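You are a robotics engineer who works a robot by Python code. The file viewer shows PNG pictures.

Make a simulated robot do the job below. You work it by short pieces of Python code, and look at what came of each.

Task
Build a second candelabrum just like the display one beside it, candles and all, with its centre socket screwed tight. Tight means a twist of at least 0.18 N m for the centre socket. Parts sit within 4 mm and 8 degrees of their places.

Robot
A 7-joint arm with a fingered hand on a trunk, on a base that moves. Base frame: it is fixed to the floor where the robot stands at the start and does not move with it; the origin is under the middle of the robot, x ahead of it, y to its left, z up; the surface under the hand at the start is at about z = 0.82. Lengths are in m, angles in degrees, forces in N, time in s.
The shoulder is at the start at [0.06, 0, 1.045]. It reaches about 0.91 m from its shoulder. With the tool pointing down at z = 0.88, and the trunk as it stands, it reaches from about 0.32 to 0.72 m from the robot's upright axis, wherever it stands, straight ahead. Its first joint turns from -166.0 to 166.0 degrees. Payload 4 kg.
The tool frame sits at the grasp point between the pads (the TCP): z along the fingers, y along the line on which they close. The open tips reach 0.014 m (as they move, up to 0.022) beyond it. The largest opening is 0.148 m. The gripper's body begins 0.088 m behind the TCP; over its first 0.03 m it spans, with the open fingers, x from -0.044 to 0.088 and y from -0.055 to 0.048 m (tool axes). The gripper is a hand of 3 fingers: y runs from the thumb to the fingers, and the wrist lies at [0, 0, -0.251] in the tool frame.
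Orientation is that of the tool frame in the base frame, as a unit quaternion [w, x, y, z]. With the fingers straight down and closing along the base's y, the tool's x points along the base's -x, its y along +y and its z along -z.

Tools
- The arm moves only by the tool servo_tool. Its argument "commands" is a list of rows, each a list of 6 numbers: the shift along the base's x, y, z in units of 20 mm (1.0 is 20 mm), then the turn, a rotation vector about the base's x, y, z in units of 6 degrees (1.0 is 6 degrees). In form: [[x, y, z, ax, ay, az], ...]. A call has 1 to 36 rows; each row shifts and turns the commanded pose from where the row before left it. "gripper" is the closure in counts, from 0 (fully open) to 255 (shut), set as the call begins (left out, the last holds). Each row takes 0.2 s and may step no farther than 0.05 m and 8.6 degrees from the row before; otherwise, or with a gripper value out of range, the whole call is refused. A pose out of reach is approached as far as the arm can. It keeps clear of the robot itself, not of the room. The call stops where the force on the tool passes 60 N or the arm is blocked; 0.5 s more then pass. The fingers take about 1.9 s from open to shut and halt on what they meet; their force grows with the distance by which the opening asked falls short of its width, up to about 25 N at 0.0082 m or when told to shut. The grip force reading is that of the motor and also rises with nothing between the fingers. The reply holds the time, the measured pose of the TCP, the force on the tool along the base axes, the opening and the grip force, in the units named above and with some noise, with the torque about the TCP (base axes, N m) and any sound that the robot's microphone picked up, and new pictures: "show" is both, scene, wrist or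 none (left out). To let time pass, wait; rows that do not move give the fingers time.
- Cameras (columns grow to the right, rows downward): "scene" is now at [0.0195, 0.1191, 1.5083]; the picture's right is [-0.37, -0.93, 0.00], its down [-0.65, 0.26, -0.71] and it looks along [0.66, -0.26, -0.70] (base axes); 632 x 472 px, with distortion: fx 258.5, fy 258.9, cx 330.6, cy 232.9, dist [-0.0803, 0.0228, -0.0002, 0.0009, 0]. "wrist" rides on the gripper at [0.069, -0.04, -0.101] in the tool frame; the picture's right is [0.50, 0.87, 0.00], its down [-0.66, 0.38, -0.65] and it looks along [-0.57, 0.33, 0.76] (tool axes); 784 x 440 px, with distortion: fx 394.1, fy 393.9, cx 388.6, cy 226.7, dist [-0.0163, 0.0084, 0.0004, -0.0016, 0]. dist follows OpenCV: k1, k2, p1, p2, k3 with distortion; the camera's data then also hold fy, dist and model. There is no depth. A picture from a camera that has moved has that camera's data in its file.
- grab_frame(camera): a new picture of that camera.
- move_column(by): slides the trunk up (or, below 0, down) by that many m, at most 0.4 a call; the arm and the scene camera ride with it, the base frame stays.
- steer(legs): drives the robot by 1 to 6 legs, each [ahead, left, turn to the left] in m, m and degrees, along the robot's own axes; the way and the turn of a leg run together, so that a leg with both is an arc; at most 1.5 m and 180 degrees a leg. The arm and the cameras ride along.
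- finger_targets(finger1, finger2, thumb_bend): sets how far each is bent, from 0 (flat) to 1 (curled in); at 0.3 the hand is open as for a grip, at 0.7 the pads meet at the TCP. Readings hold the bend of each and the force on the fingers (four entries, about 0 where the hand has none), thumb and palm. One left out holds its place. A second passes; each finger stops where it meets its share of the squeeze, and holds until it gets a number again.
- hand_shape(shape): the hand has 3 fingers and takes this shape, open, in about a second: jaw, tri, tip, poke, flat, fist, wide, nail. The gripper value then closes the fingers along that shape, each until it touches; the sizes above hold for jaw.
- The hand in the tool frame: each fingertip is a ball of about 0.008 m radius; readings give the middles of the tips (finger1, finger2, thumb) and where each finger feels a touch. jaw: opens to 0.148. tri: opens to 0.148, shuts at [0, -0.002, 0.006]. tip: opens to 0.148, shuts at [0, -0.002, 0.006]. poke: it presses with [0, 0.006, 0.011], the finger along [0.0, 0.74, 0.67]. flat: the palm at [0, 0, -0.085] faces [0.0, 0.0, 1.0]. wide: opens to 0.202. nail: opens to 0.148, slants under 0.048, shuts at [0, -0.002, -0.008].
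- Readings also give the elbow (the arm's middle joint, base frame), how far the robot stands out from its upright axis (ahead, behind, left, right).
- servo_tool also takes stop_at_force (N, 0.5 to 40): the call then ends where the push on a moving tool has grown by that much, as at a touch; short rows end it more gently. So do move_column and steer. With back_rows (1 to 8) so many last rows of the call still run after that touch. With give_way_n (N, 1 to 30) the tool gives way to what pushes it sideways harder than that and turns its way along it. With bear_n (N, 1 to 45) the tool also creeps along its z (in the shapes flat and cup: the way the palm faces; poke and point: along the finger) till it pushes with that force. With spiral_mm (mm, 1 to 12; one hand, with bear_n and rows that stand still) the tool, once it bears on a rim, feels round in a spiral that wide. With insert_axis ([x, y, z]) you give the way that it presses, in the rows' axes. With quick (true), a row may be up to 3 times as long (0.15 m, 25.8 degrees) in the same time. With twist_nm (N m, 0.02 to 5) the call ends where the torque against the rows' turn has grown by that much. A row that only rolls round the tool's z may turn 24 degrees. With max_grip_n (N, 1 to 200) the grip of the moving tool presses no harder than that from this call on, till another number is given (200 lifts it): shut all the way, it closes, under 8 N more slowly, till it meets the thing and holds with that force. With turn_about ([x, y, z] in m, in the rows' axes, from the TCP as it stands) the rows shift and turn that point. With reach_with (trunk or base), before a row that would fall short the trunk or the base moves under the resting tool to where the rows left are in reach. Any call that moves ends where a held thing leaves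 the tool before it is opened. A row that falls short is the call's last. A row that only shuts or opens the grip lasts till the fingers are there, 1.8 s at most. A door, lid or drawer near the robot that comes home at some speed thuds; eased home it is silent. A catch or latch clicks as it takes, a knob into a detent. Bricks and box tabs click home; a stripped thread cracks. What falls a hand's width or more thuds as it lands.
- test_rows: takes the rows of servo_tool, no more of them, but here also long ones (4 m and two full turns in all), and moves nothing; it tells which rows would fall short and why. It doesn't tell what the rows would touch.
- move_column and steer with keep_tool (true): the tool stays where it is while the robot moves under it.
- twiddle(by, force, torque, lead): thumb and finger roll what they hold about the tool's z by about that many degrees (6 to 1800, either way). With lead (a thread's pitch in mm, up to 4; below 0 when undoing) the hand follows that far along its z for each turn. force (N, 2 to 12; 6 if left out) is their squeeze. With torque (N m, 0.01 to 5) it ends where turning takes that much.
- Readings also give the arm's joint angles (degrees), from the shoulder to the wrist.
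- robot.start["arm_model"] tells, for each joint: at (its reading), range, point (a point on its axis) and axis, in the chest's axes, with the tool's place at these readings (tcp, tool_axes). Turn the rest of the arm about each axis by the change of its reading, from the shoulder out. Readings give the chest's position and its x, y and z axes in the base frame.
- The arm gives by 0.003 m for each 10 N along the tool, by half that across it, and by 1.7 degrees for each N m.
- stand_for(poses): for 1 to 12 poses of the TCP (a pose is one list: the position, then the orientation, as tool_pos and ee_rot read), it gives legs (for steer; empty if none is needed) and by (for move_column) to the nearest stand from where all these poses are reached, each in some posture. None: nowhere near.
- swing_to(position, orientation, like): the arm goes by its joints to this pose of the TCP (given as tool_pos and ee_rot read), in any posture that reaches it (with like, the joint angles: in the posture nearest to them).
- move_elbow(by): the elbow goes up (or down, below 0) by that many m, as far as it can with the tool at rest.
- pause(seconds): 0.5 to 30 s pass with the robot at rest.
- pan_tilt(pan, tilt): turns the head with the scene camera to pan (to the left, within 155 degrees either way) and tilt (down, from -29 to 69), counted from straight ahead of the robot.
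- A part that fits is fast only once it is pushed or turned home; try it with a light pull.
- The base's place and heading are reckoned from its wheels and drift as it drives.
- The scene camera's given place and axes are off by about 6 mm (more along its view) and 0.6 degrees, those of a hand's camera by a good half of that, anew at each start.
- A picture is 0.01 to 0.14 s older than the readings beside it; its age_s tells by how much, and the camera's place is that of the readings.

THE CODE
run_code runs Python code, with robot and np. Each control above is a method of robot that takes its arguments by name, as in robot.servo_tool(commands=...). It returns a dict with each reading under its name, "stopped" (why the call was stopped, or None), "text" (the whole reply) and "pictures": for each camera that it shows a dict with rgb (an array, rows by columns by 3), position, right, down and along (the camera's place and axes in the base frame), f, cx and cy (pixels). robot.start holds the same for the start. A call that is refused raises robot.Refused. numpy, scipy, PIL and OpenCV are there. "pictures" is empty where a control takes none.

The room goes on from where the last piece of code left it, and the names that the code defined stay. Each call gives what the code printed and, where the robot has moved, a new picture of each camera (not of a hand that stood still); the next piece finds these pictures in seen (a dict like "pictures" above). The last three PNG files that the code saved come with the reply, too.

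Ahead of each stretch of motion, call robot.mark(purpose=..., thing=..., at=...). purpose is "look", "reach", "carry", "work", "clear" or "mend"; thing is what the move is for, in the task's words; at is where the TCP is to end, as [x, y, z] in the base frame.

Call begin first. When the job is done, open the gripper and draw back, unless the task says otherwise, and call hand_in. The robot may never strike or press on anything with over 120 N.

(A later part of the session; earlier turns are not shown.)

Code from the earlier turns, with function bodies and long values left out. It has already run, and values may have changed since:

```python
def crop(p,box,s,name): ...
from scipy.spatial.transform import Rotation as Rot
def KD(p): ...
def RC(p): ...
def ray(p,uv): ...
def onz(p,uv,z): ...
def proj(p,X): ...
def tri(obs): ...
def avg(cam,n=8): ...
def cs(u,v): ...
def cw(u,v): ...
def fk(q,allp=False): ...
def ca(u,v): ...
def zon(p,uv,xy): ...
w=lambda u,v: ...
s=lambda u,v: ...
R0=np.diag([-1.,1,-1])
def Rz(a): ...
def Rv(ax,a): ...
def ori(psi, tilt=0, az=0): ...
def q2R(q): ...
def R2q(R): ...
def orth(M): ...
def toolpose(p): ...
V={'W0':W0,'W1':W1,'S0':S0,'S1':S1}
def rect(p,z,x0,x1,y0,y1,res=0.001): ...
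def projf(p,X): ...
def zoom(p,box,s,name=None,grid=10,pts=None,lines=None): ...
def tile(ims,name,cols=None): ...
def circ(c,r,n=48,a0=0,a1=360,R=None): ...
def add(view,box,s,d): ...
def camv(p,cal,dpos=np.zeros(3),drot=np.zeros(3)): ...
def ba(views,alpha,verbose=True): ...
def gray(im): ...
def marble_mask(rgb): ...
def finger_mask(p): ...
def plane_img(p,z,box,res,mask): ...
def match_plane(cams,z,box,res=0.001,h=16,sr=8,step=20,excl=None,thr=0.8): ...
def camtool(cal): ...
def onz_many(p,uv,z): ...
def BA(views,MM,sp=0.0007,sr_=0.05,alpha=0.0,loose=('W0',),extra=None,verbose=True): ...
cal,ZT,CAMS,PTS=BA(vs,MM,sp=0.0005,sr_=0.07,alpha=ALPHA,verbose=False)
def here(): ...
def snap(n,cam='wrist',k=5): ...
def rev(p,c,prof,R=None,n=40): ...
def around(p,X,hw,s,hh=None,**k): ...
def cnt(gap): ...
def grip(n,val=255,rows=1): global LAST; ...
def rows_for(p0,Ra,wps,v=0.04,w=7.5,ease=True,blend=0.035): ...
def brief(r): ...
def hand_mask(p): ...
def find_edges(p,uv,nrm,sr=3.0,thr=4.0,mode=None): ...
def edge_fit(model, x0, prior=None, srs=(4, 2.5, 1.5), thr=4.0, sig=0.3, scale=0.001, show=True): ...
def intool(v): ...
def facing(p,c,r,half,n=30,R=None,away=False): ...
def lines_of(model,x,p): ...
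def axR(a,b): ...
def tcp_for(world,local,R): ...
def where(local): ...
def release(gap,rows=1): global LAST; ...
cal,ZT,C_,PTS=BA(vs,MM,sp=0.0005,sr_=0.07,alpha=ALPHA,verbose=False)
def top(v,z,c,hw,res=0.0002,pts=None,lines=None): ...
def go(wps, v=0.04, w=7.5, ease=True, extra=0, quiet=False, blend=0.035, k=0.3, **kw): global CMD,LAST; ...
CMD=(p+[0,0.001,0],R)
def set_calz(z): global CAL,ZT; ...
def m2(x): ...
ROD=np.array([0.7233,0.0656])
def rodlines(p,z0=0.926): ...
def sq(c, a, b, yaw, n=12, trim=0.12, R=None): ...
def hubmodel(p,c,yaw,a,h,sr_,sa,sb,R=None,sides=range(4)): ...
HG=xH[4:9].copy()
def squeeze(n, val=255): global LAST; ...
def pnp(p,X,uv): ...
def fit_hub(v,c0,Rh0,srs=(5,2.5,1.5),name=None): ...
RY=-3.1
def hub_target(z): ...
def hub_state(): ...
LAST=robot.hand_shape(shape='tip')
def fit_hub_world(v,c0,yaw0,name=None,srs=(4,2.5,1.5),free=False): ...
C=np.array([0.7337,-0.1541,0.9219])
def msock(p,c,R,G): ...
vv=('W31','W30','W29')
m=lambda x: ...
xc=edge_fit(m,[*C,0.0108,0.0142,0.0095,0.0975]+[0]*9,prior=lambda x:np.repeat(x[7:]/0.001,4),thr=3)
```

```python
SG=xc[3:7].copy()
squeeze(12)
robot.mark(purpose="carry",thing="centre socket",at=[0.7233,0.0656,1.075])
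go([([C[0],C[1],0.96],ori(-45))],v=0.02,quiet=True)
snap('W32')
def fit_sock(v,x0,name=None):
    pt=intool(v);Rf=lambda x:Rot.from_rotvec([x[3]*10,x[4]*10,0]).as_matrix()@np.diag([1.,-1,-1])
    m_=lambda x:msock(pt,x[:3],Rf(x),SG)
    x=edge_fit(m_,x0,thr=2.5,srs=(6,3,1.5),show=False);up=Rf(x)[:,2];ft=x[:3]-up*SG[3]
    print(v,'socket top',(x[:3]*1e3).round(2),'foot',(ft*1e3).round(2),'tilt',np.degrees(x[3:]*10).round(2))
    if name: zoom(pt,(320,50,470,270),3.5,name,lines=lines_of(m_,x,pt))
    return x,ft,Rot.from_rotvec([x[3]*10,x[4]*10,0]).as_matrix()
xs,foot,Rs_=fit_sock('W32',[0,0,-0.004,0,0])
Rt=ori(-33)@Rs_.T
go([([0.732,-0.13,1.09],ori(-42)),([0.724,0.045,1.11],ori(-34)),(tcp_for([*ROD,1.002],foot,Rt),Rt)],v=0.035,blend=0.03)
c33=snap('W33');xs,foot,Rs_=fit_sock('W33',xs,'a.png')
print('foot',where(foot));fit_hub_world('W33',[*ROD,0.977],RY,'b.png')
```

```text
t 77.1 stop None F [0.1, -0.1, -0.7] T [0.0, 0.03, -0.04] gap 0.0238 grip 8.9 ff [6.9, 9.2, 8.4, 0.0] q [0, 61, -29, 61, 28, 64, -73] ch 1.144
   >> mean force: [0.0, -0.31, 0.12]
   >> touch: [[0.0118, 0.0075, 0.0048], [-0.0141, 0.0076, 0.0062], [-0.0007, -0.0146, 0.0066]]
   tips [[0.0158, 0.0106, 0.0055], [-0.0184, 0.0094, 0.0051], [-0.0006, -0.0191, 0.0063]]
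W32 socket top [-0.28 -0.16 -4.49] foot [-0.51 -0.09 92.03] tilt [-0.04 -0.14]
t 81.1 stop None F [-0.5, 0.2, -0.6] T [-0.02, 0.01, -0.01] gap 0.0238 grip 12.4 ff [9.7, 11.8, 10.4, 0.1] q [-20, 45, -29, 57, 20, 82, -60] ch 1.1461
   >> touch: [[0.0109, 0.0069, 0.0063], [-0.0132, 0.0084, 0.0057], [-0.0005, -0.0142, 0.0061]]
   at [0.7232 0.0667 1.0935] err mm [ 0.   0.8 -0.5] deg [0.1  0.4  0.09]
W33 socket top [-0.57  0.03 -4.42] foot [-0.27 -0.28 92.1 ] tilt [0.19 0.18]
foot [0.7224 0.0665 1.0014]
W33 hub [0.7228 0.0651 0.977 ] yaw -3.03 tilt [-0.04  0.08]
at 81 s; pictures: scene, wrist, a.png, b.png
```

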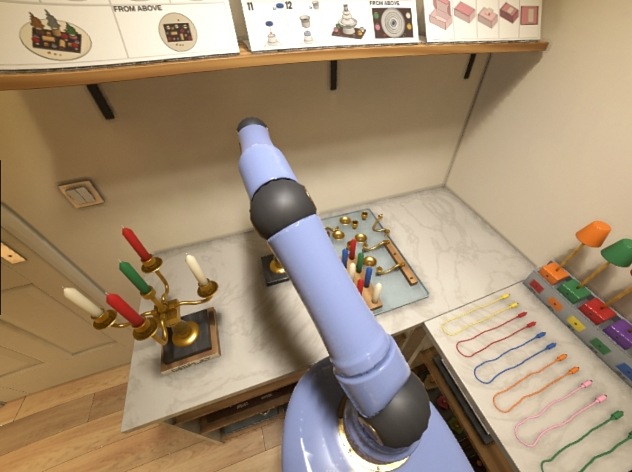

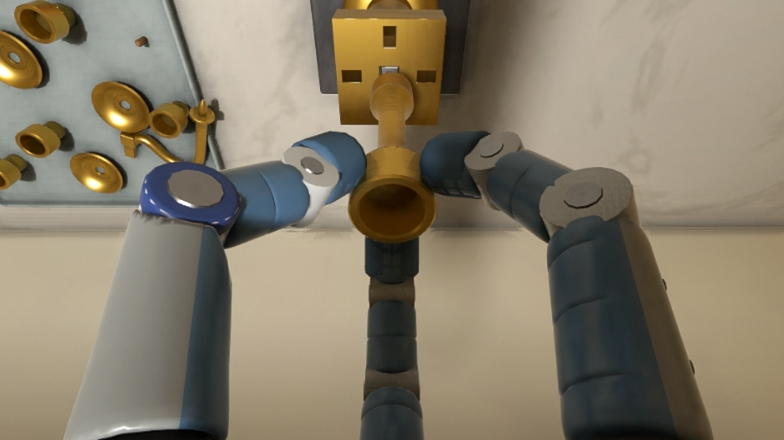

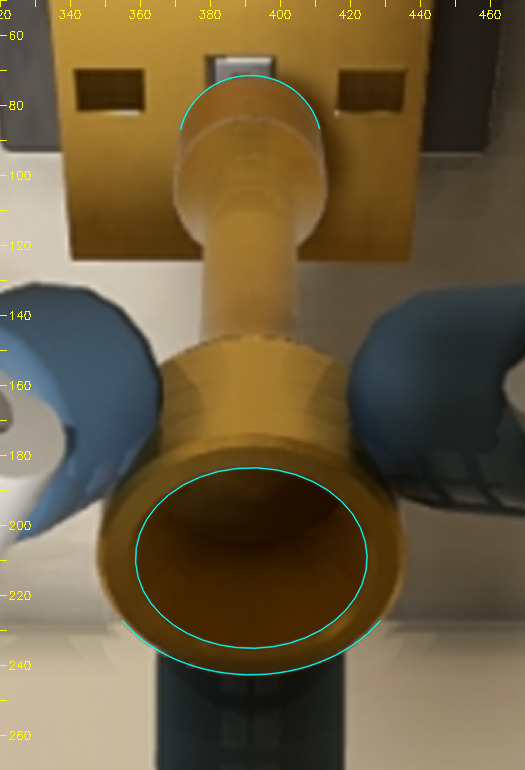

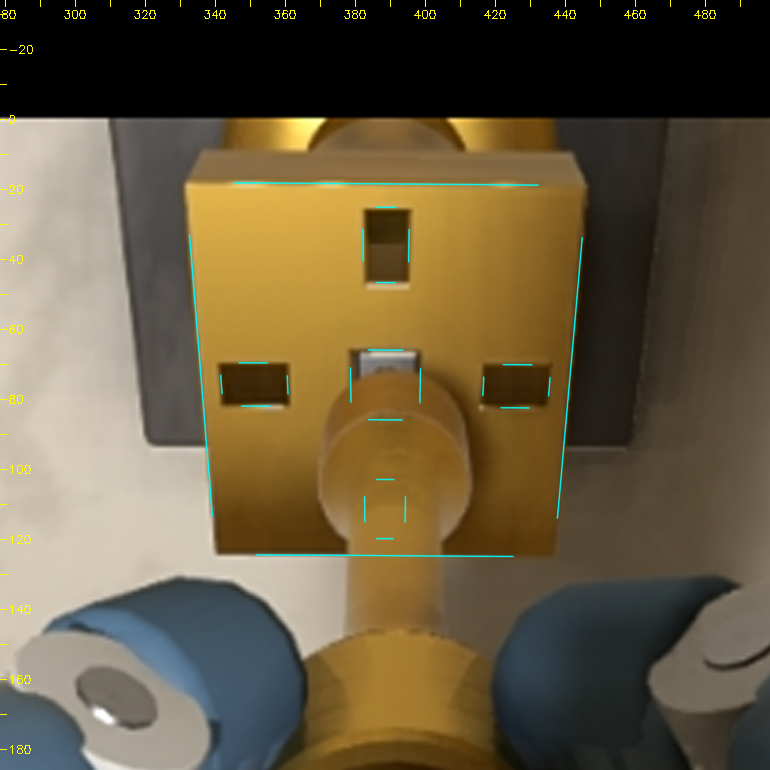

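```python
p,R=here();CMD=(p+0.3*(CMD[0]-p),R)
aim=np.array([0.7229,0.0653]);Rt=ori(-33)@Rs_.T
go([(tcp_for([*aim,0.997],foot,Rt),Rt),(tcp_for([*aim,0.975],foot,Rt),Rt)],v=0.003,ease=False,blend=0.001,stop_at_force=3)
c34=snap('W34');xs,foot,Rs_=fit_sock('W34',xs,'a.png')
print('foot',where(foot));fit_hub_world('W34',[*ROD,0.977],RY)
```

```text
t 83.3 stop stopped in row 9: the force on the tool changed by as much as was asked; the commanded pose now lies on the row's line, as far along as the tool got F [-0.1, 2.1, 0.7] T [0.04, -0.02, 0.03] gap 0.0234 grip 12.0 ff [11.2, 12.2, 9.7, 0.0] q [-21, 44, -29, 62, 20, 76, -61] ch 1.1461
   >> touch: [[0.0108, 0.0081, 0.0063], [-0.0126, 0.0082, 0.0061], [-0.001, -0.0128, 0.0052]]
   >> stopped in row 9: the force on the tool changed by as much as was asked; the commanded pose now lies on the row's line, as far along as the tool got
   at [0.7216 0.0652 1.0742] err mm [-0.9 -0.3  7.1] deg [-0.46 -0.47  0.09]
W34 socket top [-0.52  0.33 -4.59] foot [ 0.61  0.5  91.92] tilt [-0.1   0.67]
foot [0.7225 0.0653 0.9822]
W34 hub [0.7222 0.0651 0.9775] yaw -3.28 tilt [-1.07  0.83]
at 83 s; pictures: scene, wrist, a.png
```

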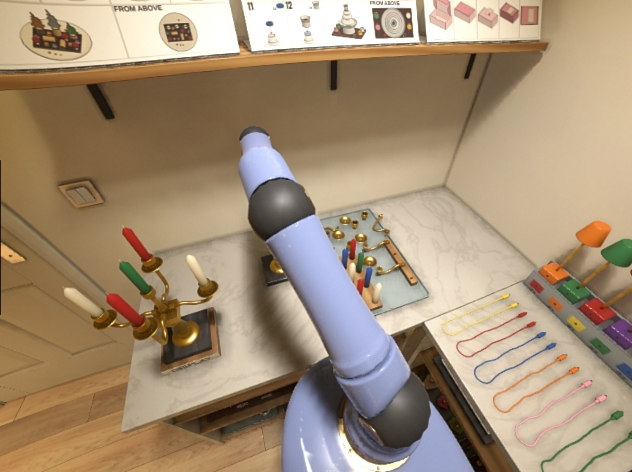

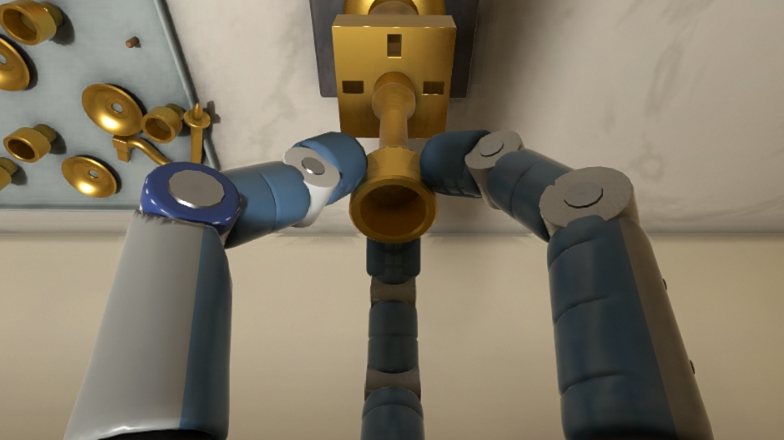

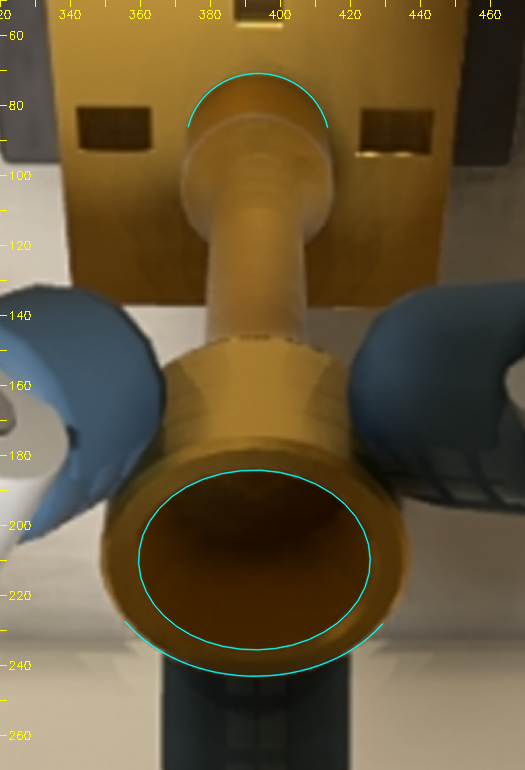

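```python
robot.mark(purpose="work",thing="centre socket",at=[0.7229,0.0653,1.069])
LAST=robot.twiddle(by=360,force=6,torque=0.25,lead=1.0);brief(LAST);CMD=None
c35=snap('W35');xs,foot,Rs_=fit_sock('W35',xs,'a.png')
print('foot',where(foot),here()[0],LAST['fingertips']);fit_hub_world('W35',[*ROD,0.977],RY)
```

```text
t 102.2 stop None F [-0.3, 0.3, 0.4] T [-0.03, -0.01, 0.0] gap 0.0313 grip 0.1 ff [0.0, 0.0, 0.0, 0.0] q [-27, 48, -42, 61, 30, 79, 113] ch 1.1463
   >> mean force: [0.33, 0.5, 0.15]
   >> fingers rolled: 360.0
   >> strokes: 3
W35 socket top [ 0.89 -0.73 -4.76] foot [-0.45 -0.6  91.75] tilt [-0.08 -0.8 ]
foot [0.7235 0.0668 0.9815] [0.7229 0.0663 1.0733] [[0.0209, 0.0118, 0.0058], [-0.0208, 0.0109, 0.0052], [0.0, -0.0234, 0.0052]]
W35 hub [0.724  0.0663 0.9788] yaw -3.07 tilt [-0.02  0.  ]
at 102 s; pictures: scene, wrist, a.png
```

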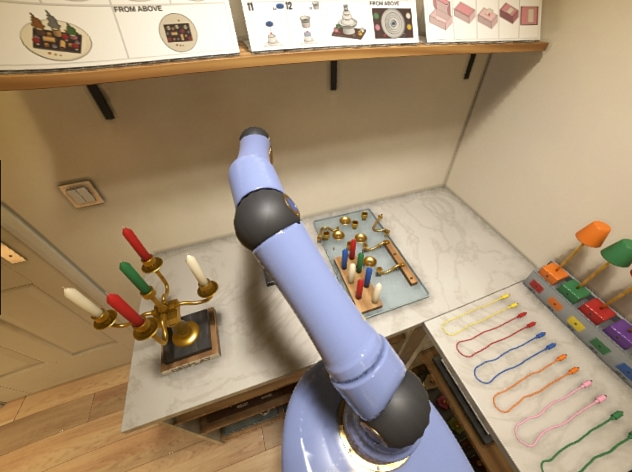

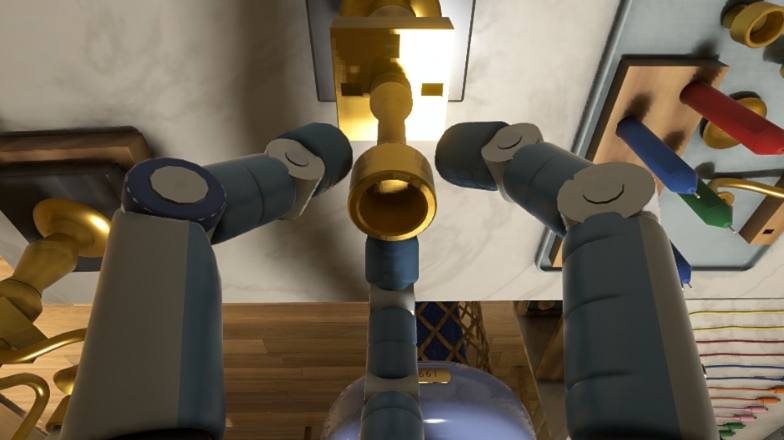

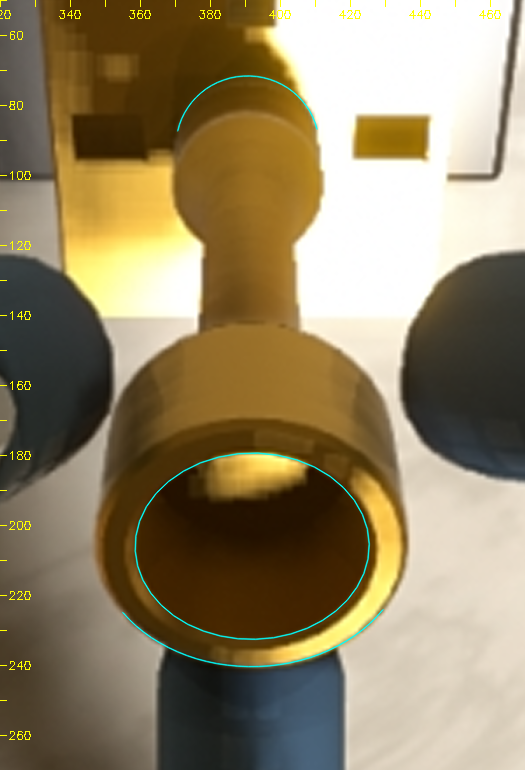

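```python
LAST=robot.twiddle(by=1800,force=6,torque=0.25,lead=1.0);brief(LAST);CMD=None
c36=snap('W36');xs,foot,Rs_=fit_sock('W36',xs,'a.png')
p,R=here();print('foot',where(foot),p,'psi',np.degrees(np.arctan2(*(R@R0)[[1,0],0])));fit_hub_world('W36',[*ROD,0.977],RY,'b.png')
```

```text
t 169.4 stop None F [0.9, -0.3, -0.6] T [-0.02, 0.02, 0.0] gap 0.0299 grip 0.2 ff [0.0, 0.1, 0.0, 0.1] q [-23, 47, -34, 61, 25, 78, 166] ch 1.1463
   >> mean force: [0.09, -0.29, -0.12]
   >> fingers rolled: 1130.0
   >> strokes: 7
W36 socket top [ 1.62 -0.63 -6.02] foot [ 1.6  -0.09 90.5 ] tilt [-0.32 -0.01]
foot [0.7231 0.0659 0.9782] [0.7226 0.067  1.0687] psi 95.9786872347989
W36 hub [0.7231 0.0656 0.9772] yaw -5.26 tilt [-0.04  0.02]
at 169 s; pictures: scene, wrist, a.png, b.png
```

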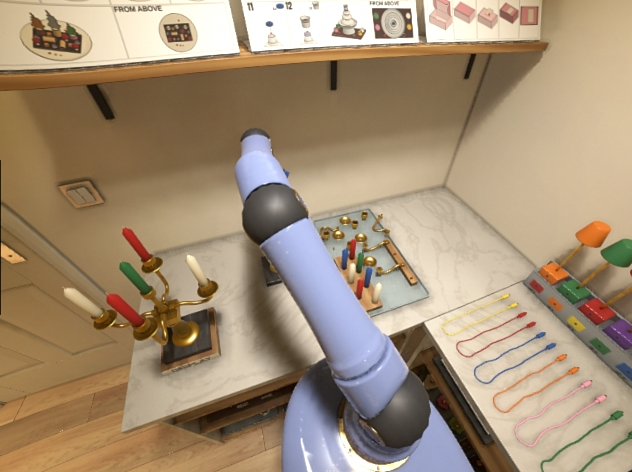

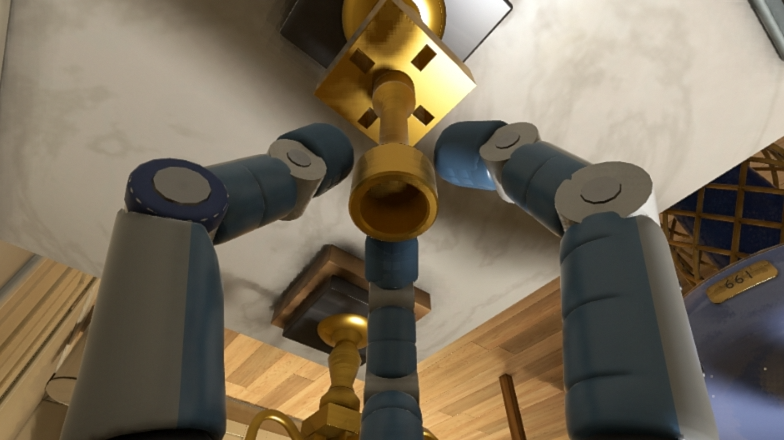

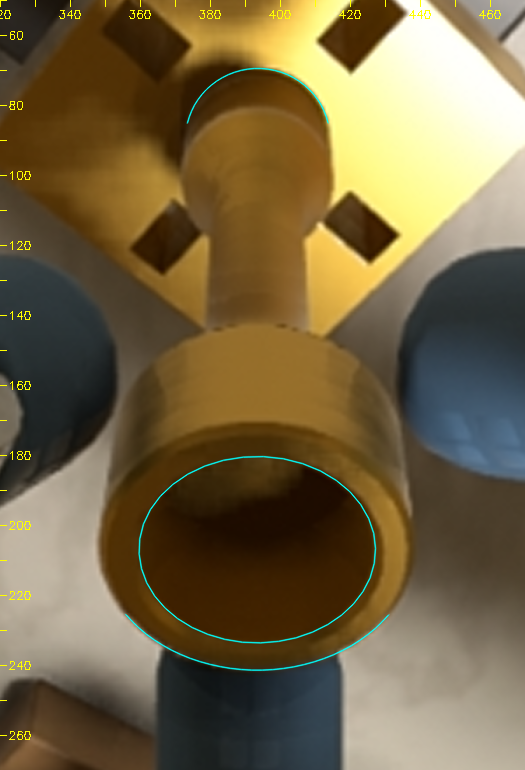

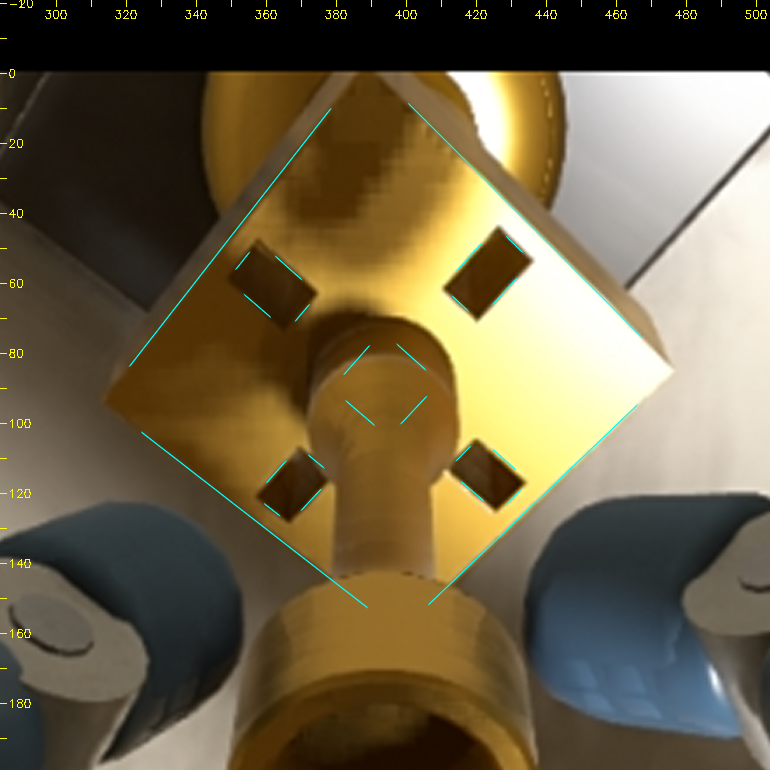

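```python
print(LAST['text']);print([k for k in LAST.keys()])
def fit_base(v,name=None,sides=range(4)):
    p=CAMS[v];mb=lambda x:[(p,l) for i,l in enumerate(sq([x[0],x[1],0.8411],0.0645,0.0645,np.degrees(x[2]*15),30,0.04)) if i in sides]
    x=edge_fit(mb,[*ROD,np.radians(RY)/15],srs=(5,2.5,1.5),thr=25,show=False);print(v,'base',x[:2],np.degrees(x[2]*15).round(2))
    return zoom(p,(250,0,530,130),3,lines=lines_of(mb,x,p),grid=0)
tile([fit_base(v) for v in ('W33','W35','W36')],'a.png',1)
zoom(V['W36'],(230,230,470,440),4,'b.png')
```

```text
time_s: 169.4
tool_pos: [0.7226, 0.067, 1.0693]
ee_rot: [-0.003, 0.743, -0.67, 0.0]
force: [0.9, -0.3, -0.6]
mean force: [0.09, -0.29, -0.12]
wrist_torque: [-0.02, 0.02, 0.0]
finger_gap: 0.0299
grip_force: 0.2
shape: tip
bend: [0.61, 0.61, 0.62]
finger forces: [0.0, 0.1, 0.0, 0.0, 0.0, 0.1]
fingertips: [[0.0209, 0.0118, 0.0058], [-0.0208, 0.0109, 0.0052], [0.0, -0.0234, 0.0052]]
joint angles: [-23.9, 47.0, -34.8, 61.6, 25.6, 78.0, 166.9]
elbow: [0.3978, 0.0892, 1.3534]
trunk travel left (down, up): [-0.581, 0.009]
robot x, y, heading: [0.0827, 0.0024, -0.3]
stands out: [0.703, 0.323, 0.312, 0.261]
chest position: [0.0875, 0.0003, 1.1463]
chest axes: [[1.0, 0.0006, -0.0001], [-0.0006, 1.0, -0.0001], [0.0001, 0.0001, 1.0]]
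head pan, tilt: [-21.8, 44.7]
fingers rolled: 1130.0
strokes: 7
['stopped', 'text', 'time_s', 'tool_pos', 'ee_rot', 'force', 'mean force', 'wrist_torque', 'finger_gap', 'grip_force', 'shape', 'bend', 'finger forces', 'fingertips', 'joint angles', 'elbow', 'trunk travel left (down, up)', 'robot x, y, heading', 'stands out', 'chest position', 'chest axes', 'head pan, tilt', 'fingers rolled', 'strokes', 'pictures']
W33 base [0.7223 0.0656] -2.67
W35 base [0.7238 0.0671] -2.99
W36 base [0.7236 0.0656] -3.15
at 169 s; pictures: a.png, b.png
```

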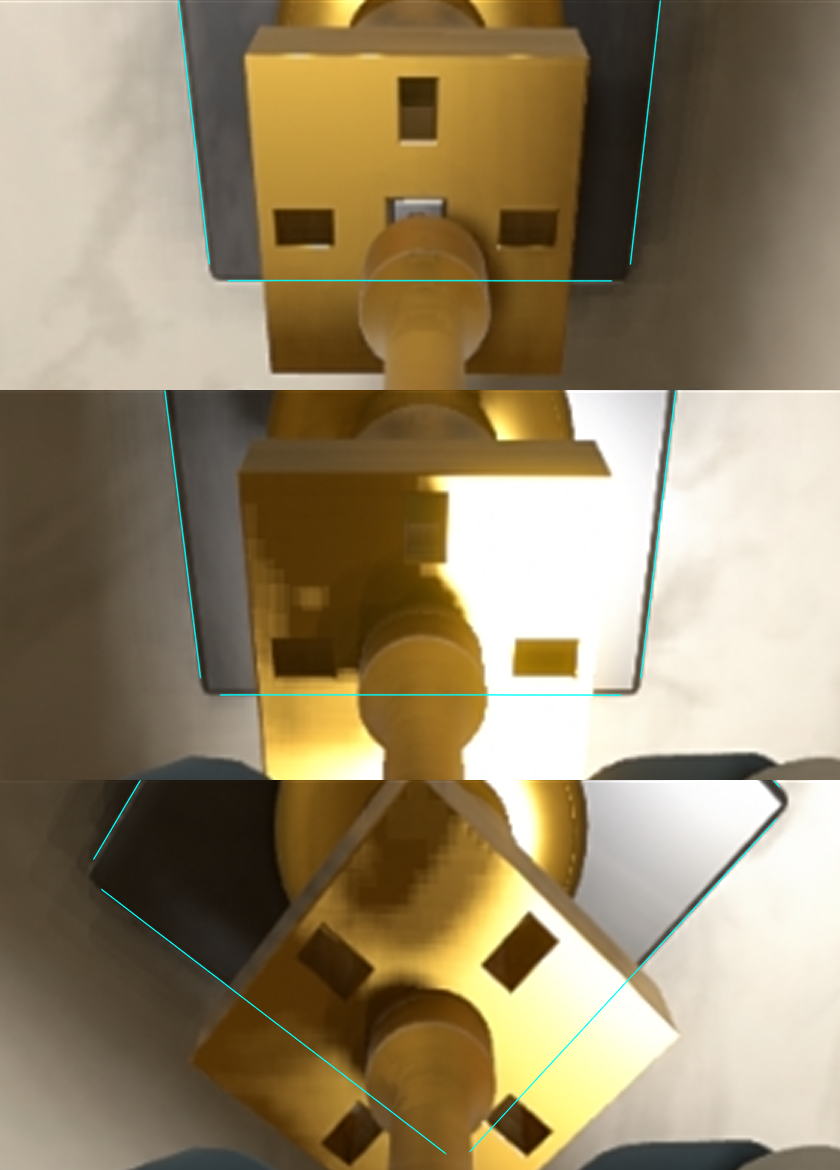

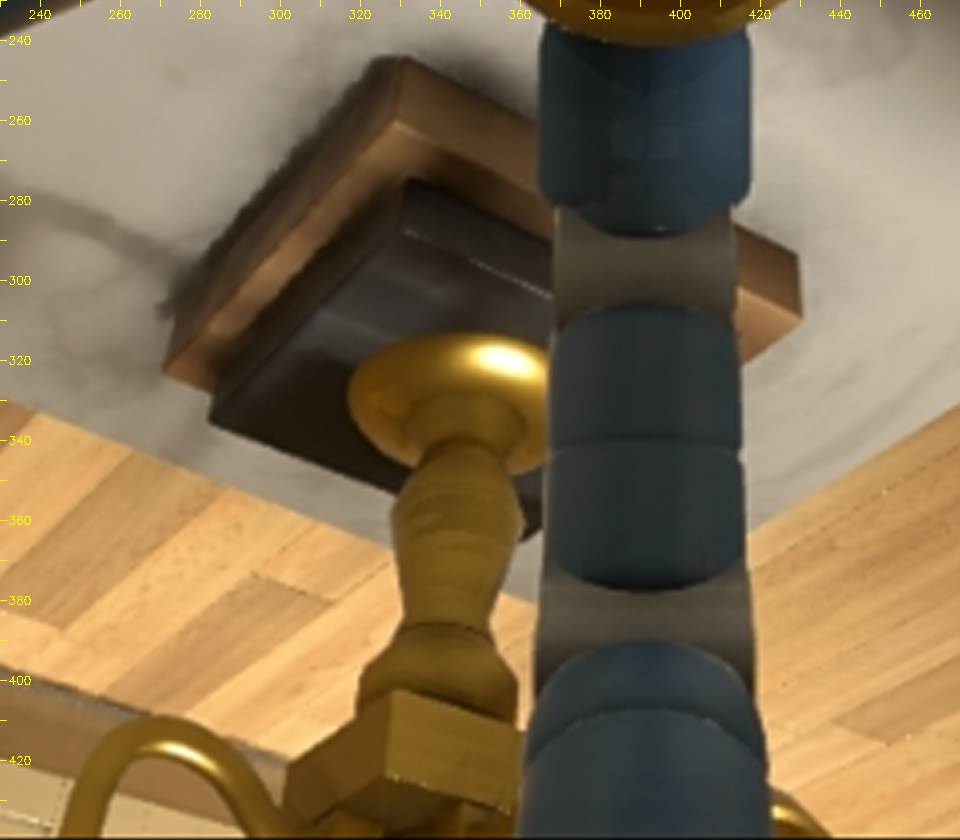

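```python
def roll(deg,step=24,shift=(0,0,0),**kw):
    # turn about the vertical; + is counter-clockwise from above
    global LAST,CMD
    n=int(np.ceil(abs(deg)/step));rows=[[*(np.array(shift)/0.02/n),0,0,deg/n/6]]*n
    LAST=robot.servo_tool(commands=[[float(a) for a in r] for r in rows],**kw);CMD=None;brief(LAST)
    p,R=here();print('   at',p,'psi',psi_of(R));return LAST
def psi_of(R): return np.degrees(np.arctan2(*(R@R0)[[1,0],0])).round(1)
p,R=here()
release(0.042)
go([(np.array([0.7230,0.0657,1.069]),ori(103))],quiet=True)
roll(240,step=20)
c37=snap('W37');xs,foot,Rs_=fit_sock('W37',[0,0,-0.0055,0,0])
print('socket top world',where(xs[:3]))
```

```text
released: gap 0.0393 F [-0.4, 0.1, -0.7]
t 173.8 stop None F [-0.2, -0.8, 0.4] T [0.0, 0.03, 0.04] gap 0.0394 grip 0.0 ff [0.0, 0.1, 0.0, 0.0] q [0, 43, 14, 61, -10, 75, -61] ch 1.1463
   at [0.7238 0.0653 1.0699] psi -16.9
W37 socket top [ 0.79 -0.23 -5.26] foot [ 0.91 -0.25 91.26] tilt [0.01 0.07]
socket top world [0.7229 0.0653 1.0751]
at 174 s; pictures: scene, wrist
```

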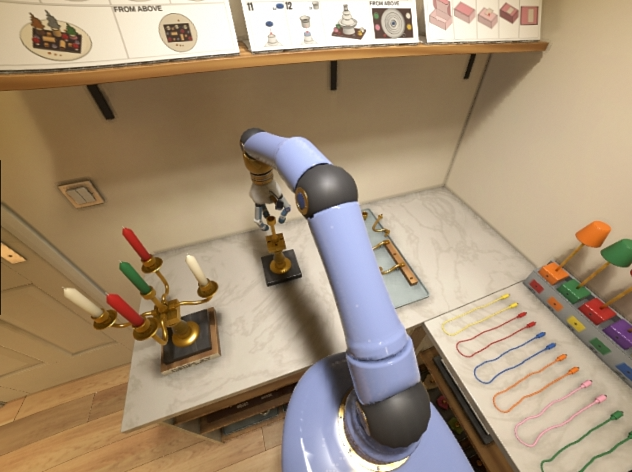

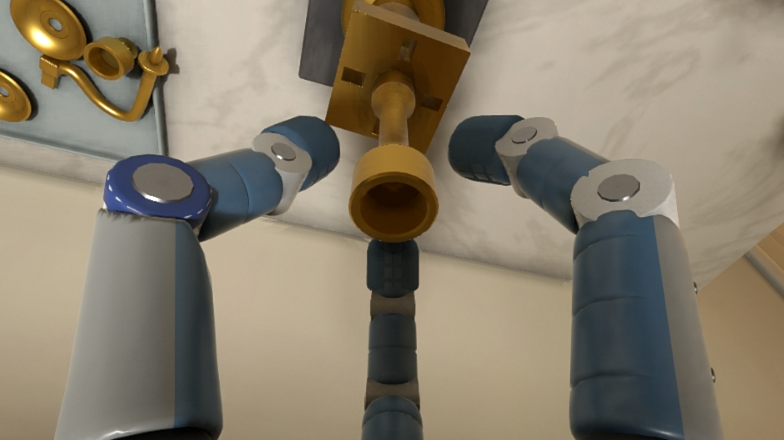

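```python
squeeze(18)
roll(-210,step=6,twist_nm=0.12,shift=(0,0,-0.0004))
print(LAST['fingertips'])
```

```text
t 175.4 stop None F [-2.1, -1.1, -0.4] T [-0.04, 0.01, -0.02] gap 0.0231 grip 17.8 ff [14.8, 15.2, 17.2, 0.0] q [0, 43, 14, 61, -10, 75, -60] ch 1.1462
   >> mean force: [-0.56, -0.63, -0.19]
   >> touch: [[0.0115, 0.008, 0.0041], [-0.013, 0.0067, 0.0056], [-0.001, -0.014, 0.0064]]
   tips [[0.0169, 0.0105, 0.0056], [-0.0163, 0.0096, 0.0049], [-0.0002, -0.0174, 0.0055]]
t 179.2 stop stopped in row 13: the torque grew by the amount asked; the commanded pose is now the measured one F [-0.5, 0.2, 0.2] T [0.05, 0.01, 0.11] gap 0.023 grip 18.1 ff [15.6, 18.0, 17.3, 0.2] q [-6, 43, 0, 61, 0, 75, 3] ch 1.1463
   >> touch: [[0.0122, 0.0081, 0.0047], [-0.0127, 0.0066, 0.0054], [-0.0012, -0.013, 0.0063]]
   >> stopped in row 13: the torque grew by the amount asked; the commanded pose is now the measured one
   at [0.7233 0.066  1.067 ] psi -87.1
[[0.0169, 0.0105, 0.0056], [-0.0163, 0.0096, 0.0049], [-0.0002, -0.0174, 0.0055]]
at 179 s; pictures: scene, wrist
```

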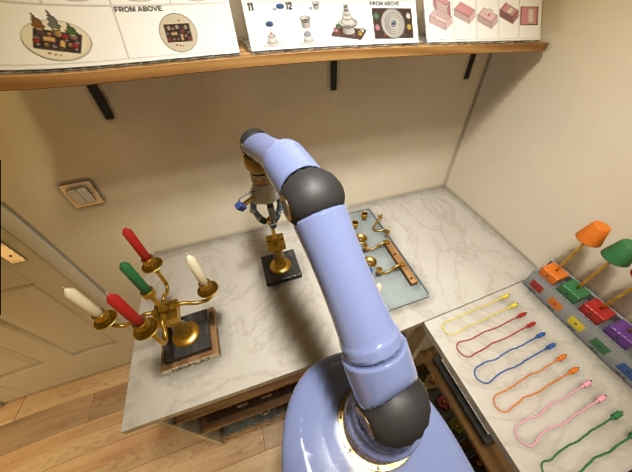

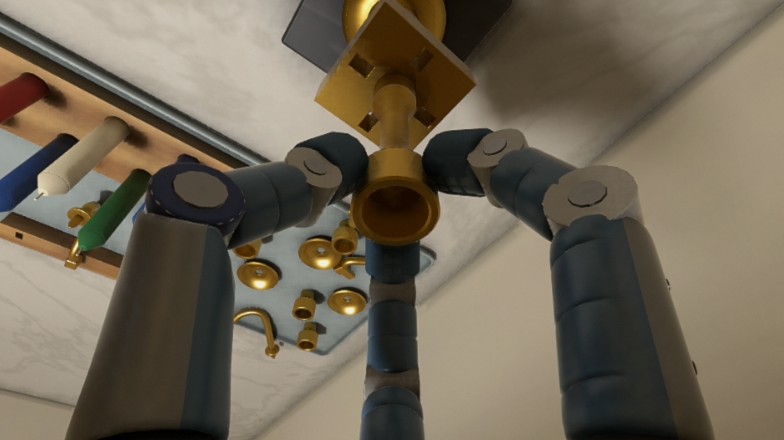

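```python
roll(-60,step=2,twist_nm=0.13)
print([robot.pause(seconds=0.5)['wrist_torque'] for i in range(2)])
c38=snap('W38');fit_hub_world('W38',[*ROD,0.977],-5,'a.png');_=fit_base('W38')
```

```text
t 186.3 stop stopped in row 22: the torque grew by the amount asked; the commanded pose is now the measured one F [1.9, -1.7, -0.1] T [0.05, -0.01, 0.22] gap 0.0237 grip 17.6 ff [16.4, 15.4, 20.2, 0.1] q [-10, 43, -7, 61, 5, 75, 40] ch 1.1463
   >> touch: [[0.0133, 0.0064, 0.0045], [-0.0118, 0.0071, 0.005], [-0.0001, -0.0155, 0.0067]]
   >> stopped in row 22: the torque grew by the amount asked; the commanded pose is now the measured one
   at [0.7235 0.0639 1.0684] psi -127.0
[[0.03, 0.0, 0.19], [0.02, -0.04, 0.18]]
W38 hub [0.7241 0.0655 0.9774] yaw -6.57 tilt [-0.01 -0.03]
W38 base [0.7239 0.0655] -2.89
at 187 s; pictures: scene, wrist, a.png
```

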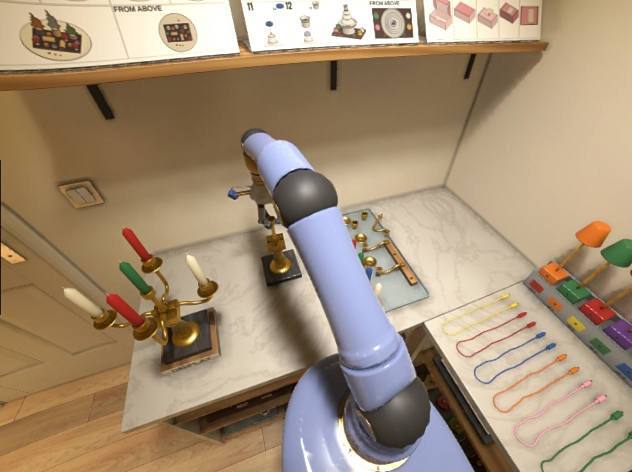

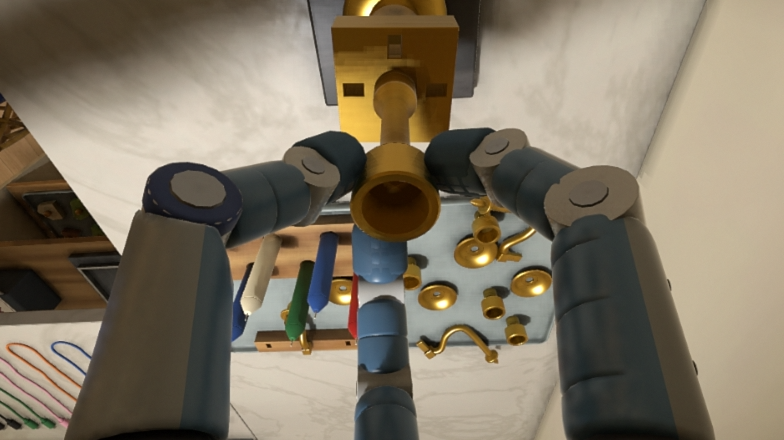

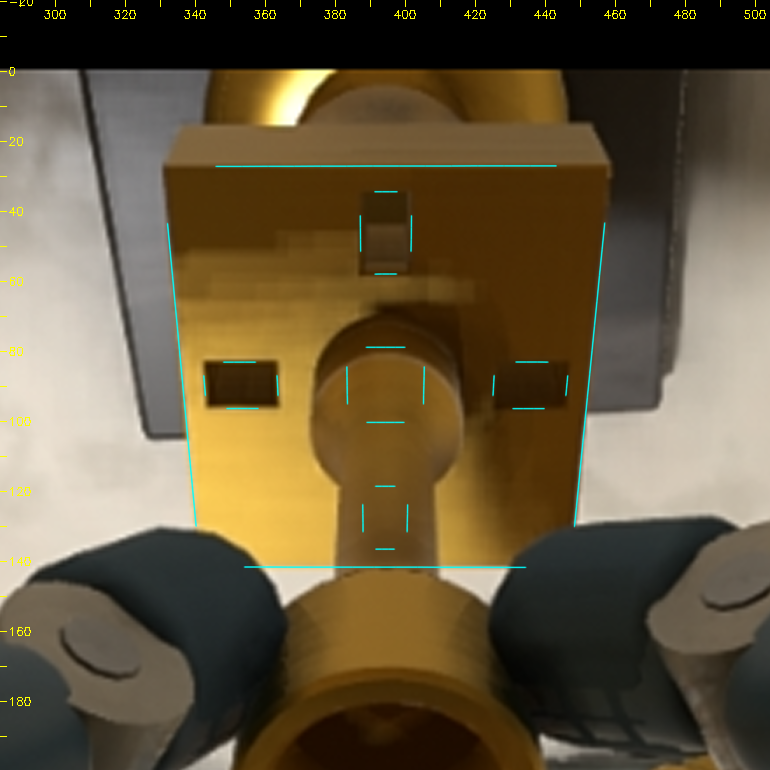

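```python
roll(-30,step=2,twist_nm=0.11)
print([robot.pause(seconds=0.5)['wrist_torque'] for i in range(2)])
c39=snap('W39');fit_hub_world('W39',[*ROD,0.977],-6.5);_=fit_base('W39')
```

```text
t 190.7 stop None F [-6.3, 4.6, 0.2] T [0.0, 0.1, 0.06] gap 0.0225 grip 18.4 ff [18.6, 15.2, 12.5, 0.0] q [-13, 43, -13, 61, 9, 76, 68] ch 1.1449
   >> touch: [[0.0173, 0.0057, 0.0061], [-0.0113, 0.0078, 0.0048], [0.0014, -0.0105, 0.0053]]
   at [0.7207 0.0677 1.0684] psi -156.9
[[0.0, 0.04, 0.1], [0.0, 0.07, 0.14]]
W39 hub [0.7246 0.0659 0.9772] yaw -6.41 tilt [ 1.36 -0.05]
W39 base [0.7244 0.0661] -2.95
at 192 s; pictures: scene, wrist
```

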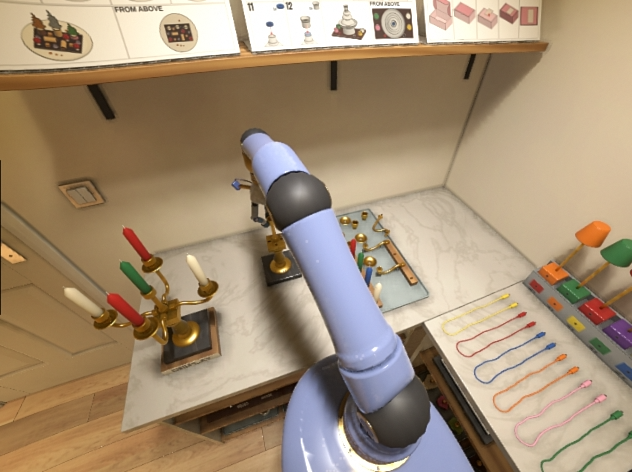

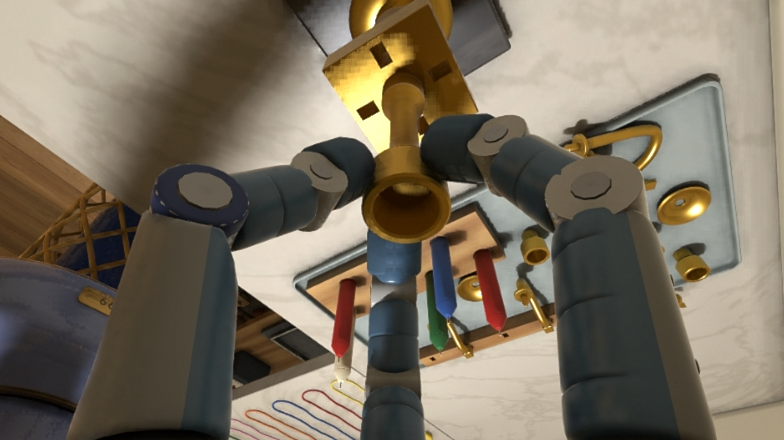

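```python
robot.mark(purpose="mend",thing="centre socket",at=[0.7232,0.0655,1.069])
release(0.044);CMD=None
go([(np.array([0.7232,0.0655,1.069]),ori(-97))],w=8)
c40=snap('W40');xs,foot,Rs_=fit_sock('W40',[0,0,-0.0055,0,0],'a.png')
print('socket top world',where(xs[:3]),'foot',where(foot));fit_hub_world('W40',[*ROD,0.977],-6.5,free=True);_=fit_base('W40')
```

```text
released: gap 0.0453 F [0.4, 1.1, -0.3]
t 196.0 stop None F [0.6, -0.5, 0.0] T [-0.03, -0.02, -0.02] gap 0.0462 grip 0.0 ff [0.0, 0.1, 0.0, 0.1] q [-6, 43, -1, 61, 1, 74, 13] ch 1.145
   at [0.7262 0.0613 1.0682] err mm [ 3.  -4.2 -0.8] deg [ 0.13 -0.3  -0.64]
W40 socket top [  5.46  -3.66 -12.03] foot [ 1.66 -1.2  84.39] tilt [-1.46 -2.26]
socket top world [0.7233 0.0671 1.0802] foot [0.7257 0.0633 0.9838]
W40 hub [0.7242 0.0663 0.9777] yaw -6.47 tilt [-0.47 -0.08]
W40 base [0.7237 0.0664] -2.89
at 196 s; pictures: scene, wrist, a.png
```

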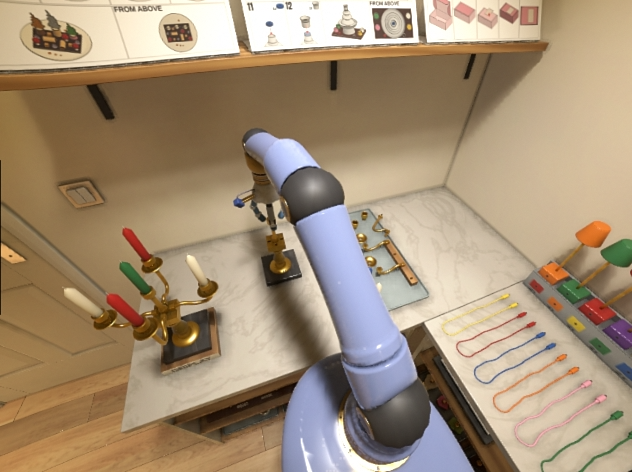

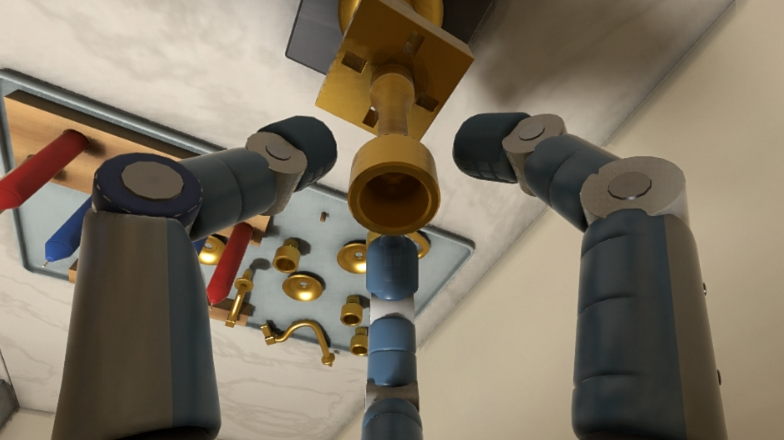

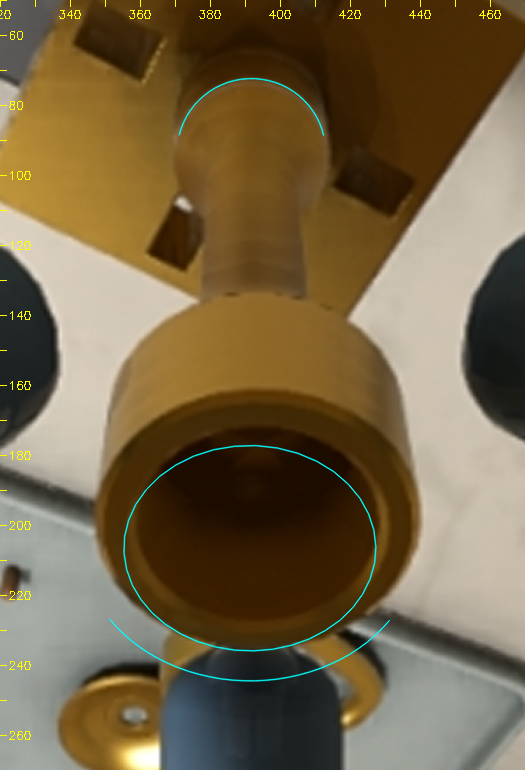

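```python
p,R=here();g0=R.T@(np.array([0.7238,0.0661,1.075])-p)
xs,foot,Rs_=fit_sock('W40',[*g0,0,0]);tw=where(xs[:3]);print(tw)
CMD=(p,R)
go([(np.array([tw[0],tw[1],1.069]),ori(-97))],v=0.003,ease=False)
c41=snap('W41');xs,foot,Rs_=fit_sock('W41',[0,0,-0.006,0,0],'a.png')
```

```text
W40 socket top [ 4.56 -2.33 -6.64] foot [ 3.91 -2.44 89.88] tilt [ 0.07 -0.39]
[0.7245 0.0661 1.0748]
t 196.7 stop None F [0.0, 0.7, 0.1] T [0.03, 0.01, 0.0] gap 0.0462 grip 0.2 ff [0.0, 0.1, 0.0, 0.0] q [-7, 43, -1, 61, 1, 74, 13] ch 1.145
   at [0.7232 0.0661 1.0683] err mm [-1.3 -0.  -0.7] deg [ 0.06 -0.42 -0.26]
W41 socket top [-0.24  0.16 -6.34] foot [-0.99 -0.43 90.17] tilt [ 0.35 -0.44]
at 197 s; pictures: scene, wrist, a.png
```

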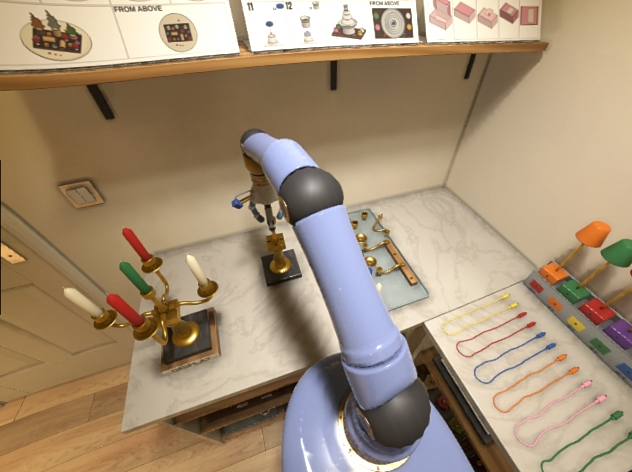

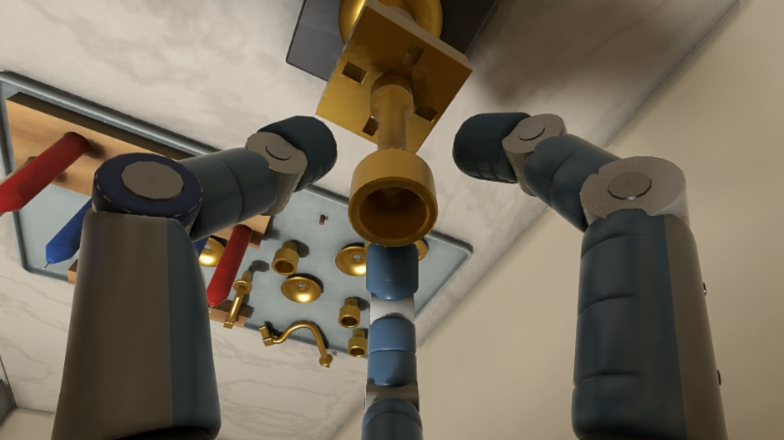

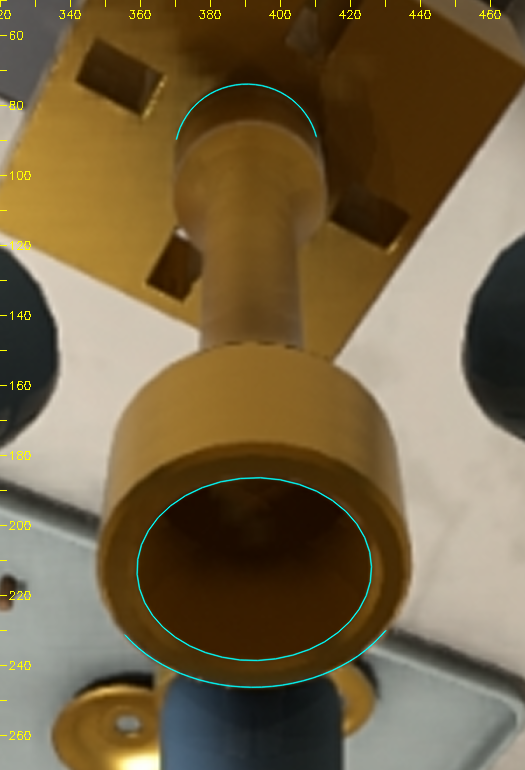

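```python
robot.mark(purpose="work",thing="centre socket",at=[0.7232,0.066,1.069])
squeeze(200)
roll(-30,step=2,twist_nm=0.25)
print([robot.pause(seconds=0.5)['wrist_torque'] for i in range(2)])
c42=snap('W42');xs,foot,Rs_=fit_sock('W42',xs,'a.png');fit_hub_world('W42',[*ROD,0.977],-6.5);_=fit_base('W42')
```

```text
t 199.3 stop None F [-0.1, 2.6, -1.8] T [0.0, -0.02, 0.02] gap 0.0273 grip 25.3 ff [18.1, 17.5, 19.1, 0.0] q [-7, 43, -1, 61, 1, 74, 13] ch 1.1449
   >> mean force: [0.01, 0.09, -0.09]
   >> touch: [[0.012, 0.0077, 0.0048], [-0.0127, 0.0075, 0.0047], [0.0008, -0.0137, 0.0049]]
   tips [[0.0167, 0.0102, 0.005], [-0.0167, 0.0101, 0.0045], [-0.0004, -0.0194, 0.0051]]
t 203.7 stop stopped in row 12: the torque grew by the amount asked; the commanded pose is now the measured one F [0.9, 2.2, 0.2] T [-0.03, -0.01, 0.27] gap 0.0261 grip 24.8 ff [22.2, 24.5, 19.9, 0.0] q [-9, 43, -5, 61, 3, 75, 33] ch 1.145
   >> touch: [[0.0107, 0.0064, 0.0046], [-0.0155, 0.0074, 0.0056], [-0.0004, -0.0131, 0.0039]]
   >> stopped in row 12: the torque grew by the amount asked; the commanded pose is now the measured one
   at [0.7227 0.0678 1.0677] psi -118.9
[[-0.01, -0.03, 0.32], [-0.03, 0.02, 0.29]]
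W42 socket top [-0.88  1.05 -6.35] foot [-0.57  0.82 90.17] tilt [0.13 0.19]
W42 hub [0.7232 0.0668 0.9769] yaw -6.61 tilt [ 0.   -0.03]
W42 base [0.7233 0.0671] -2.94
at 205 s; pictures: scene, wrist, a.png
```

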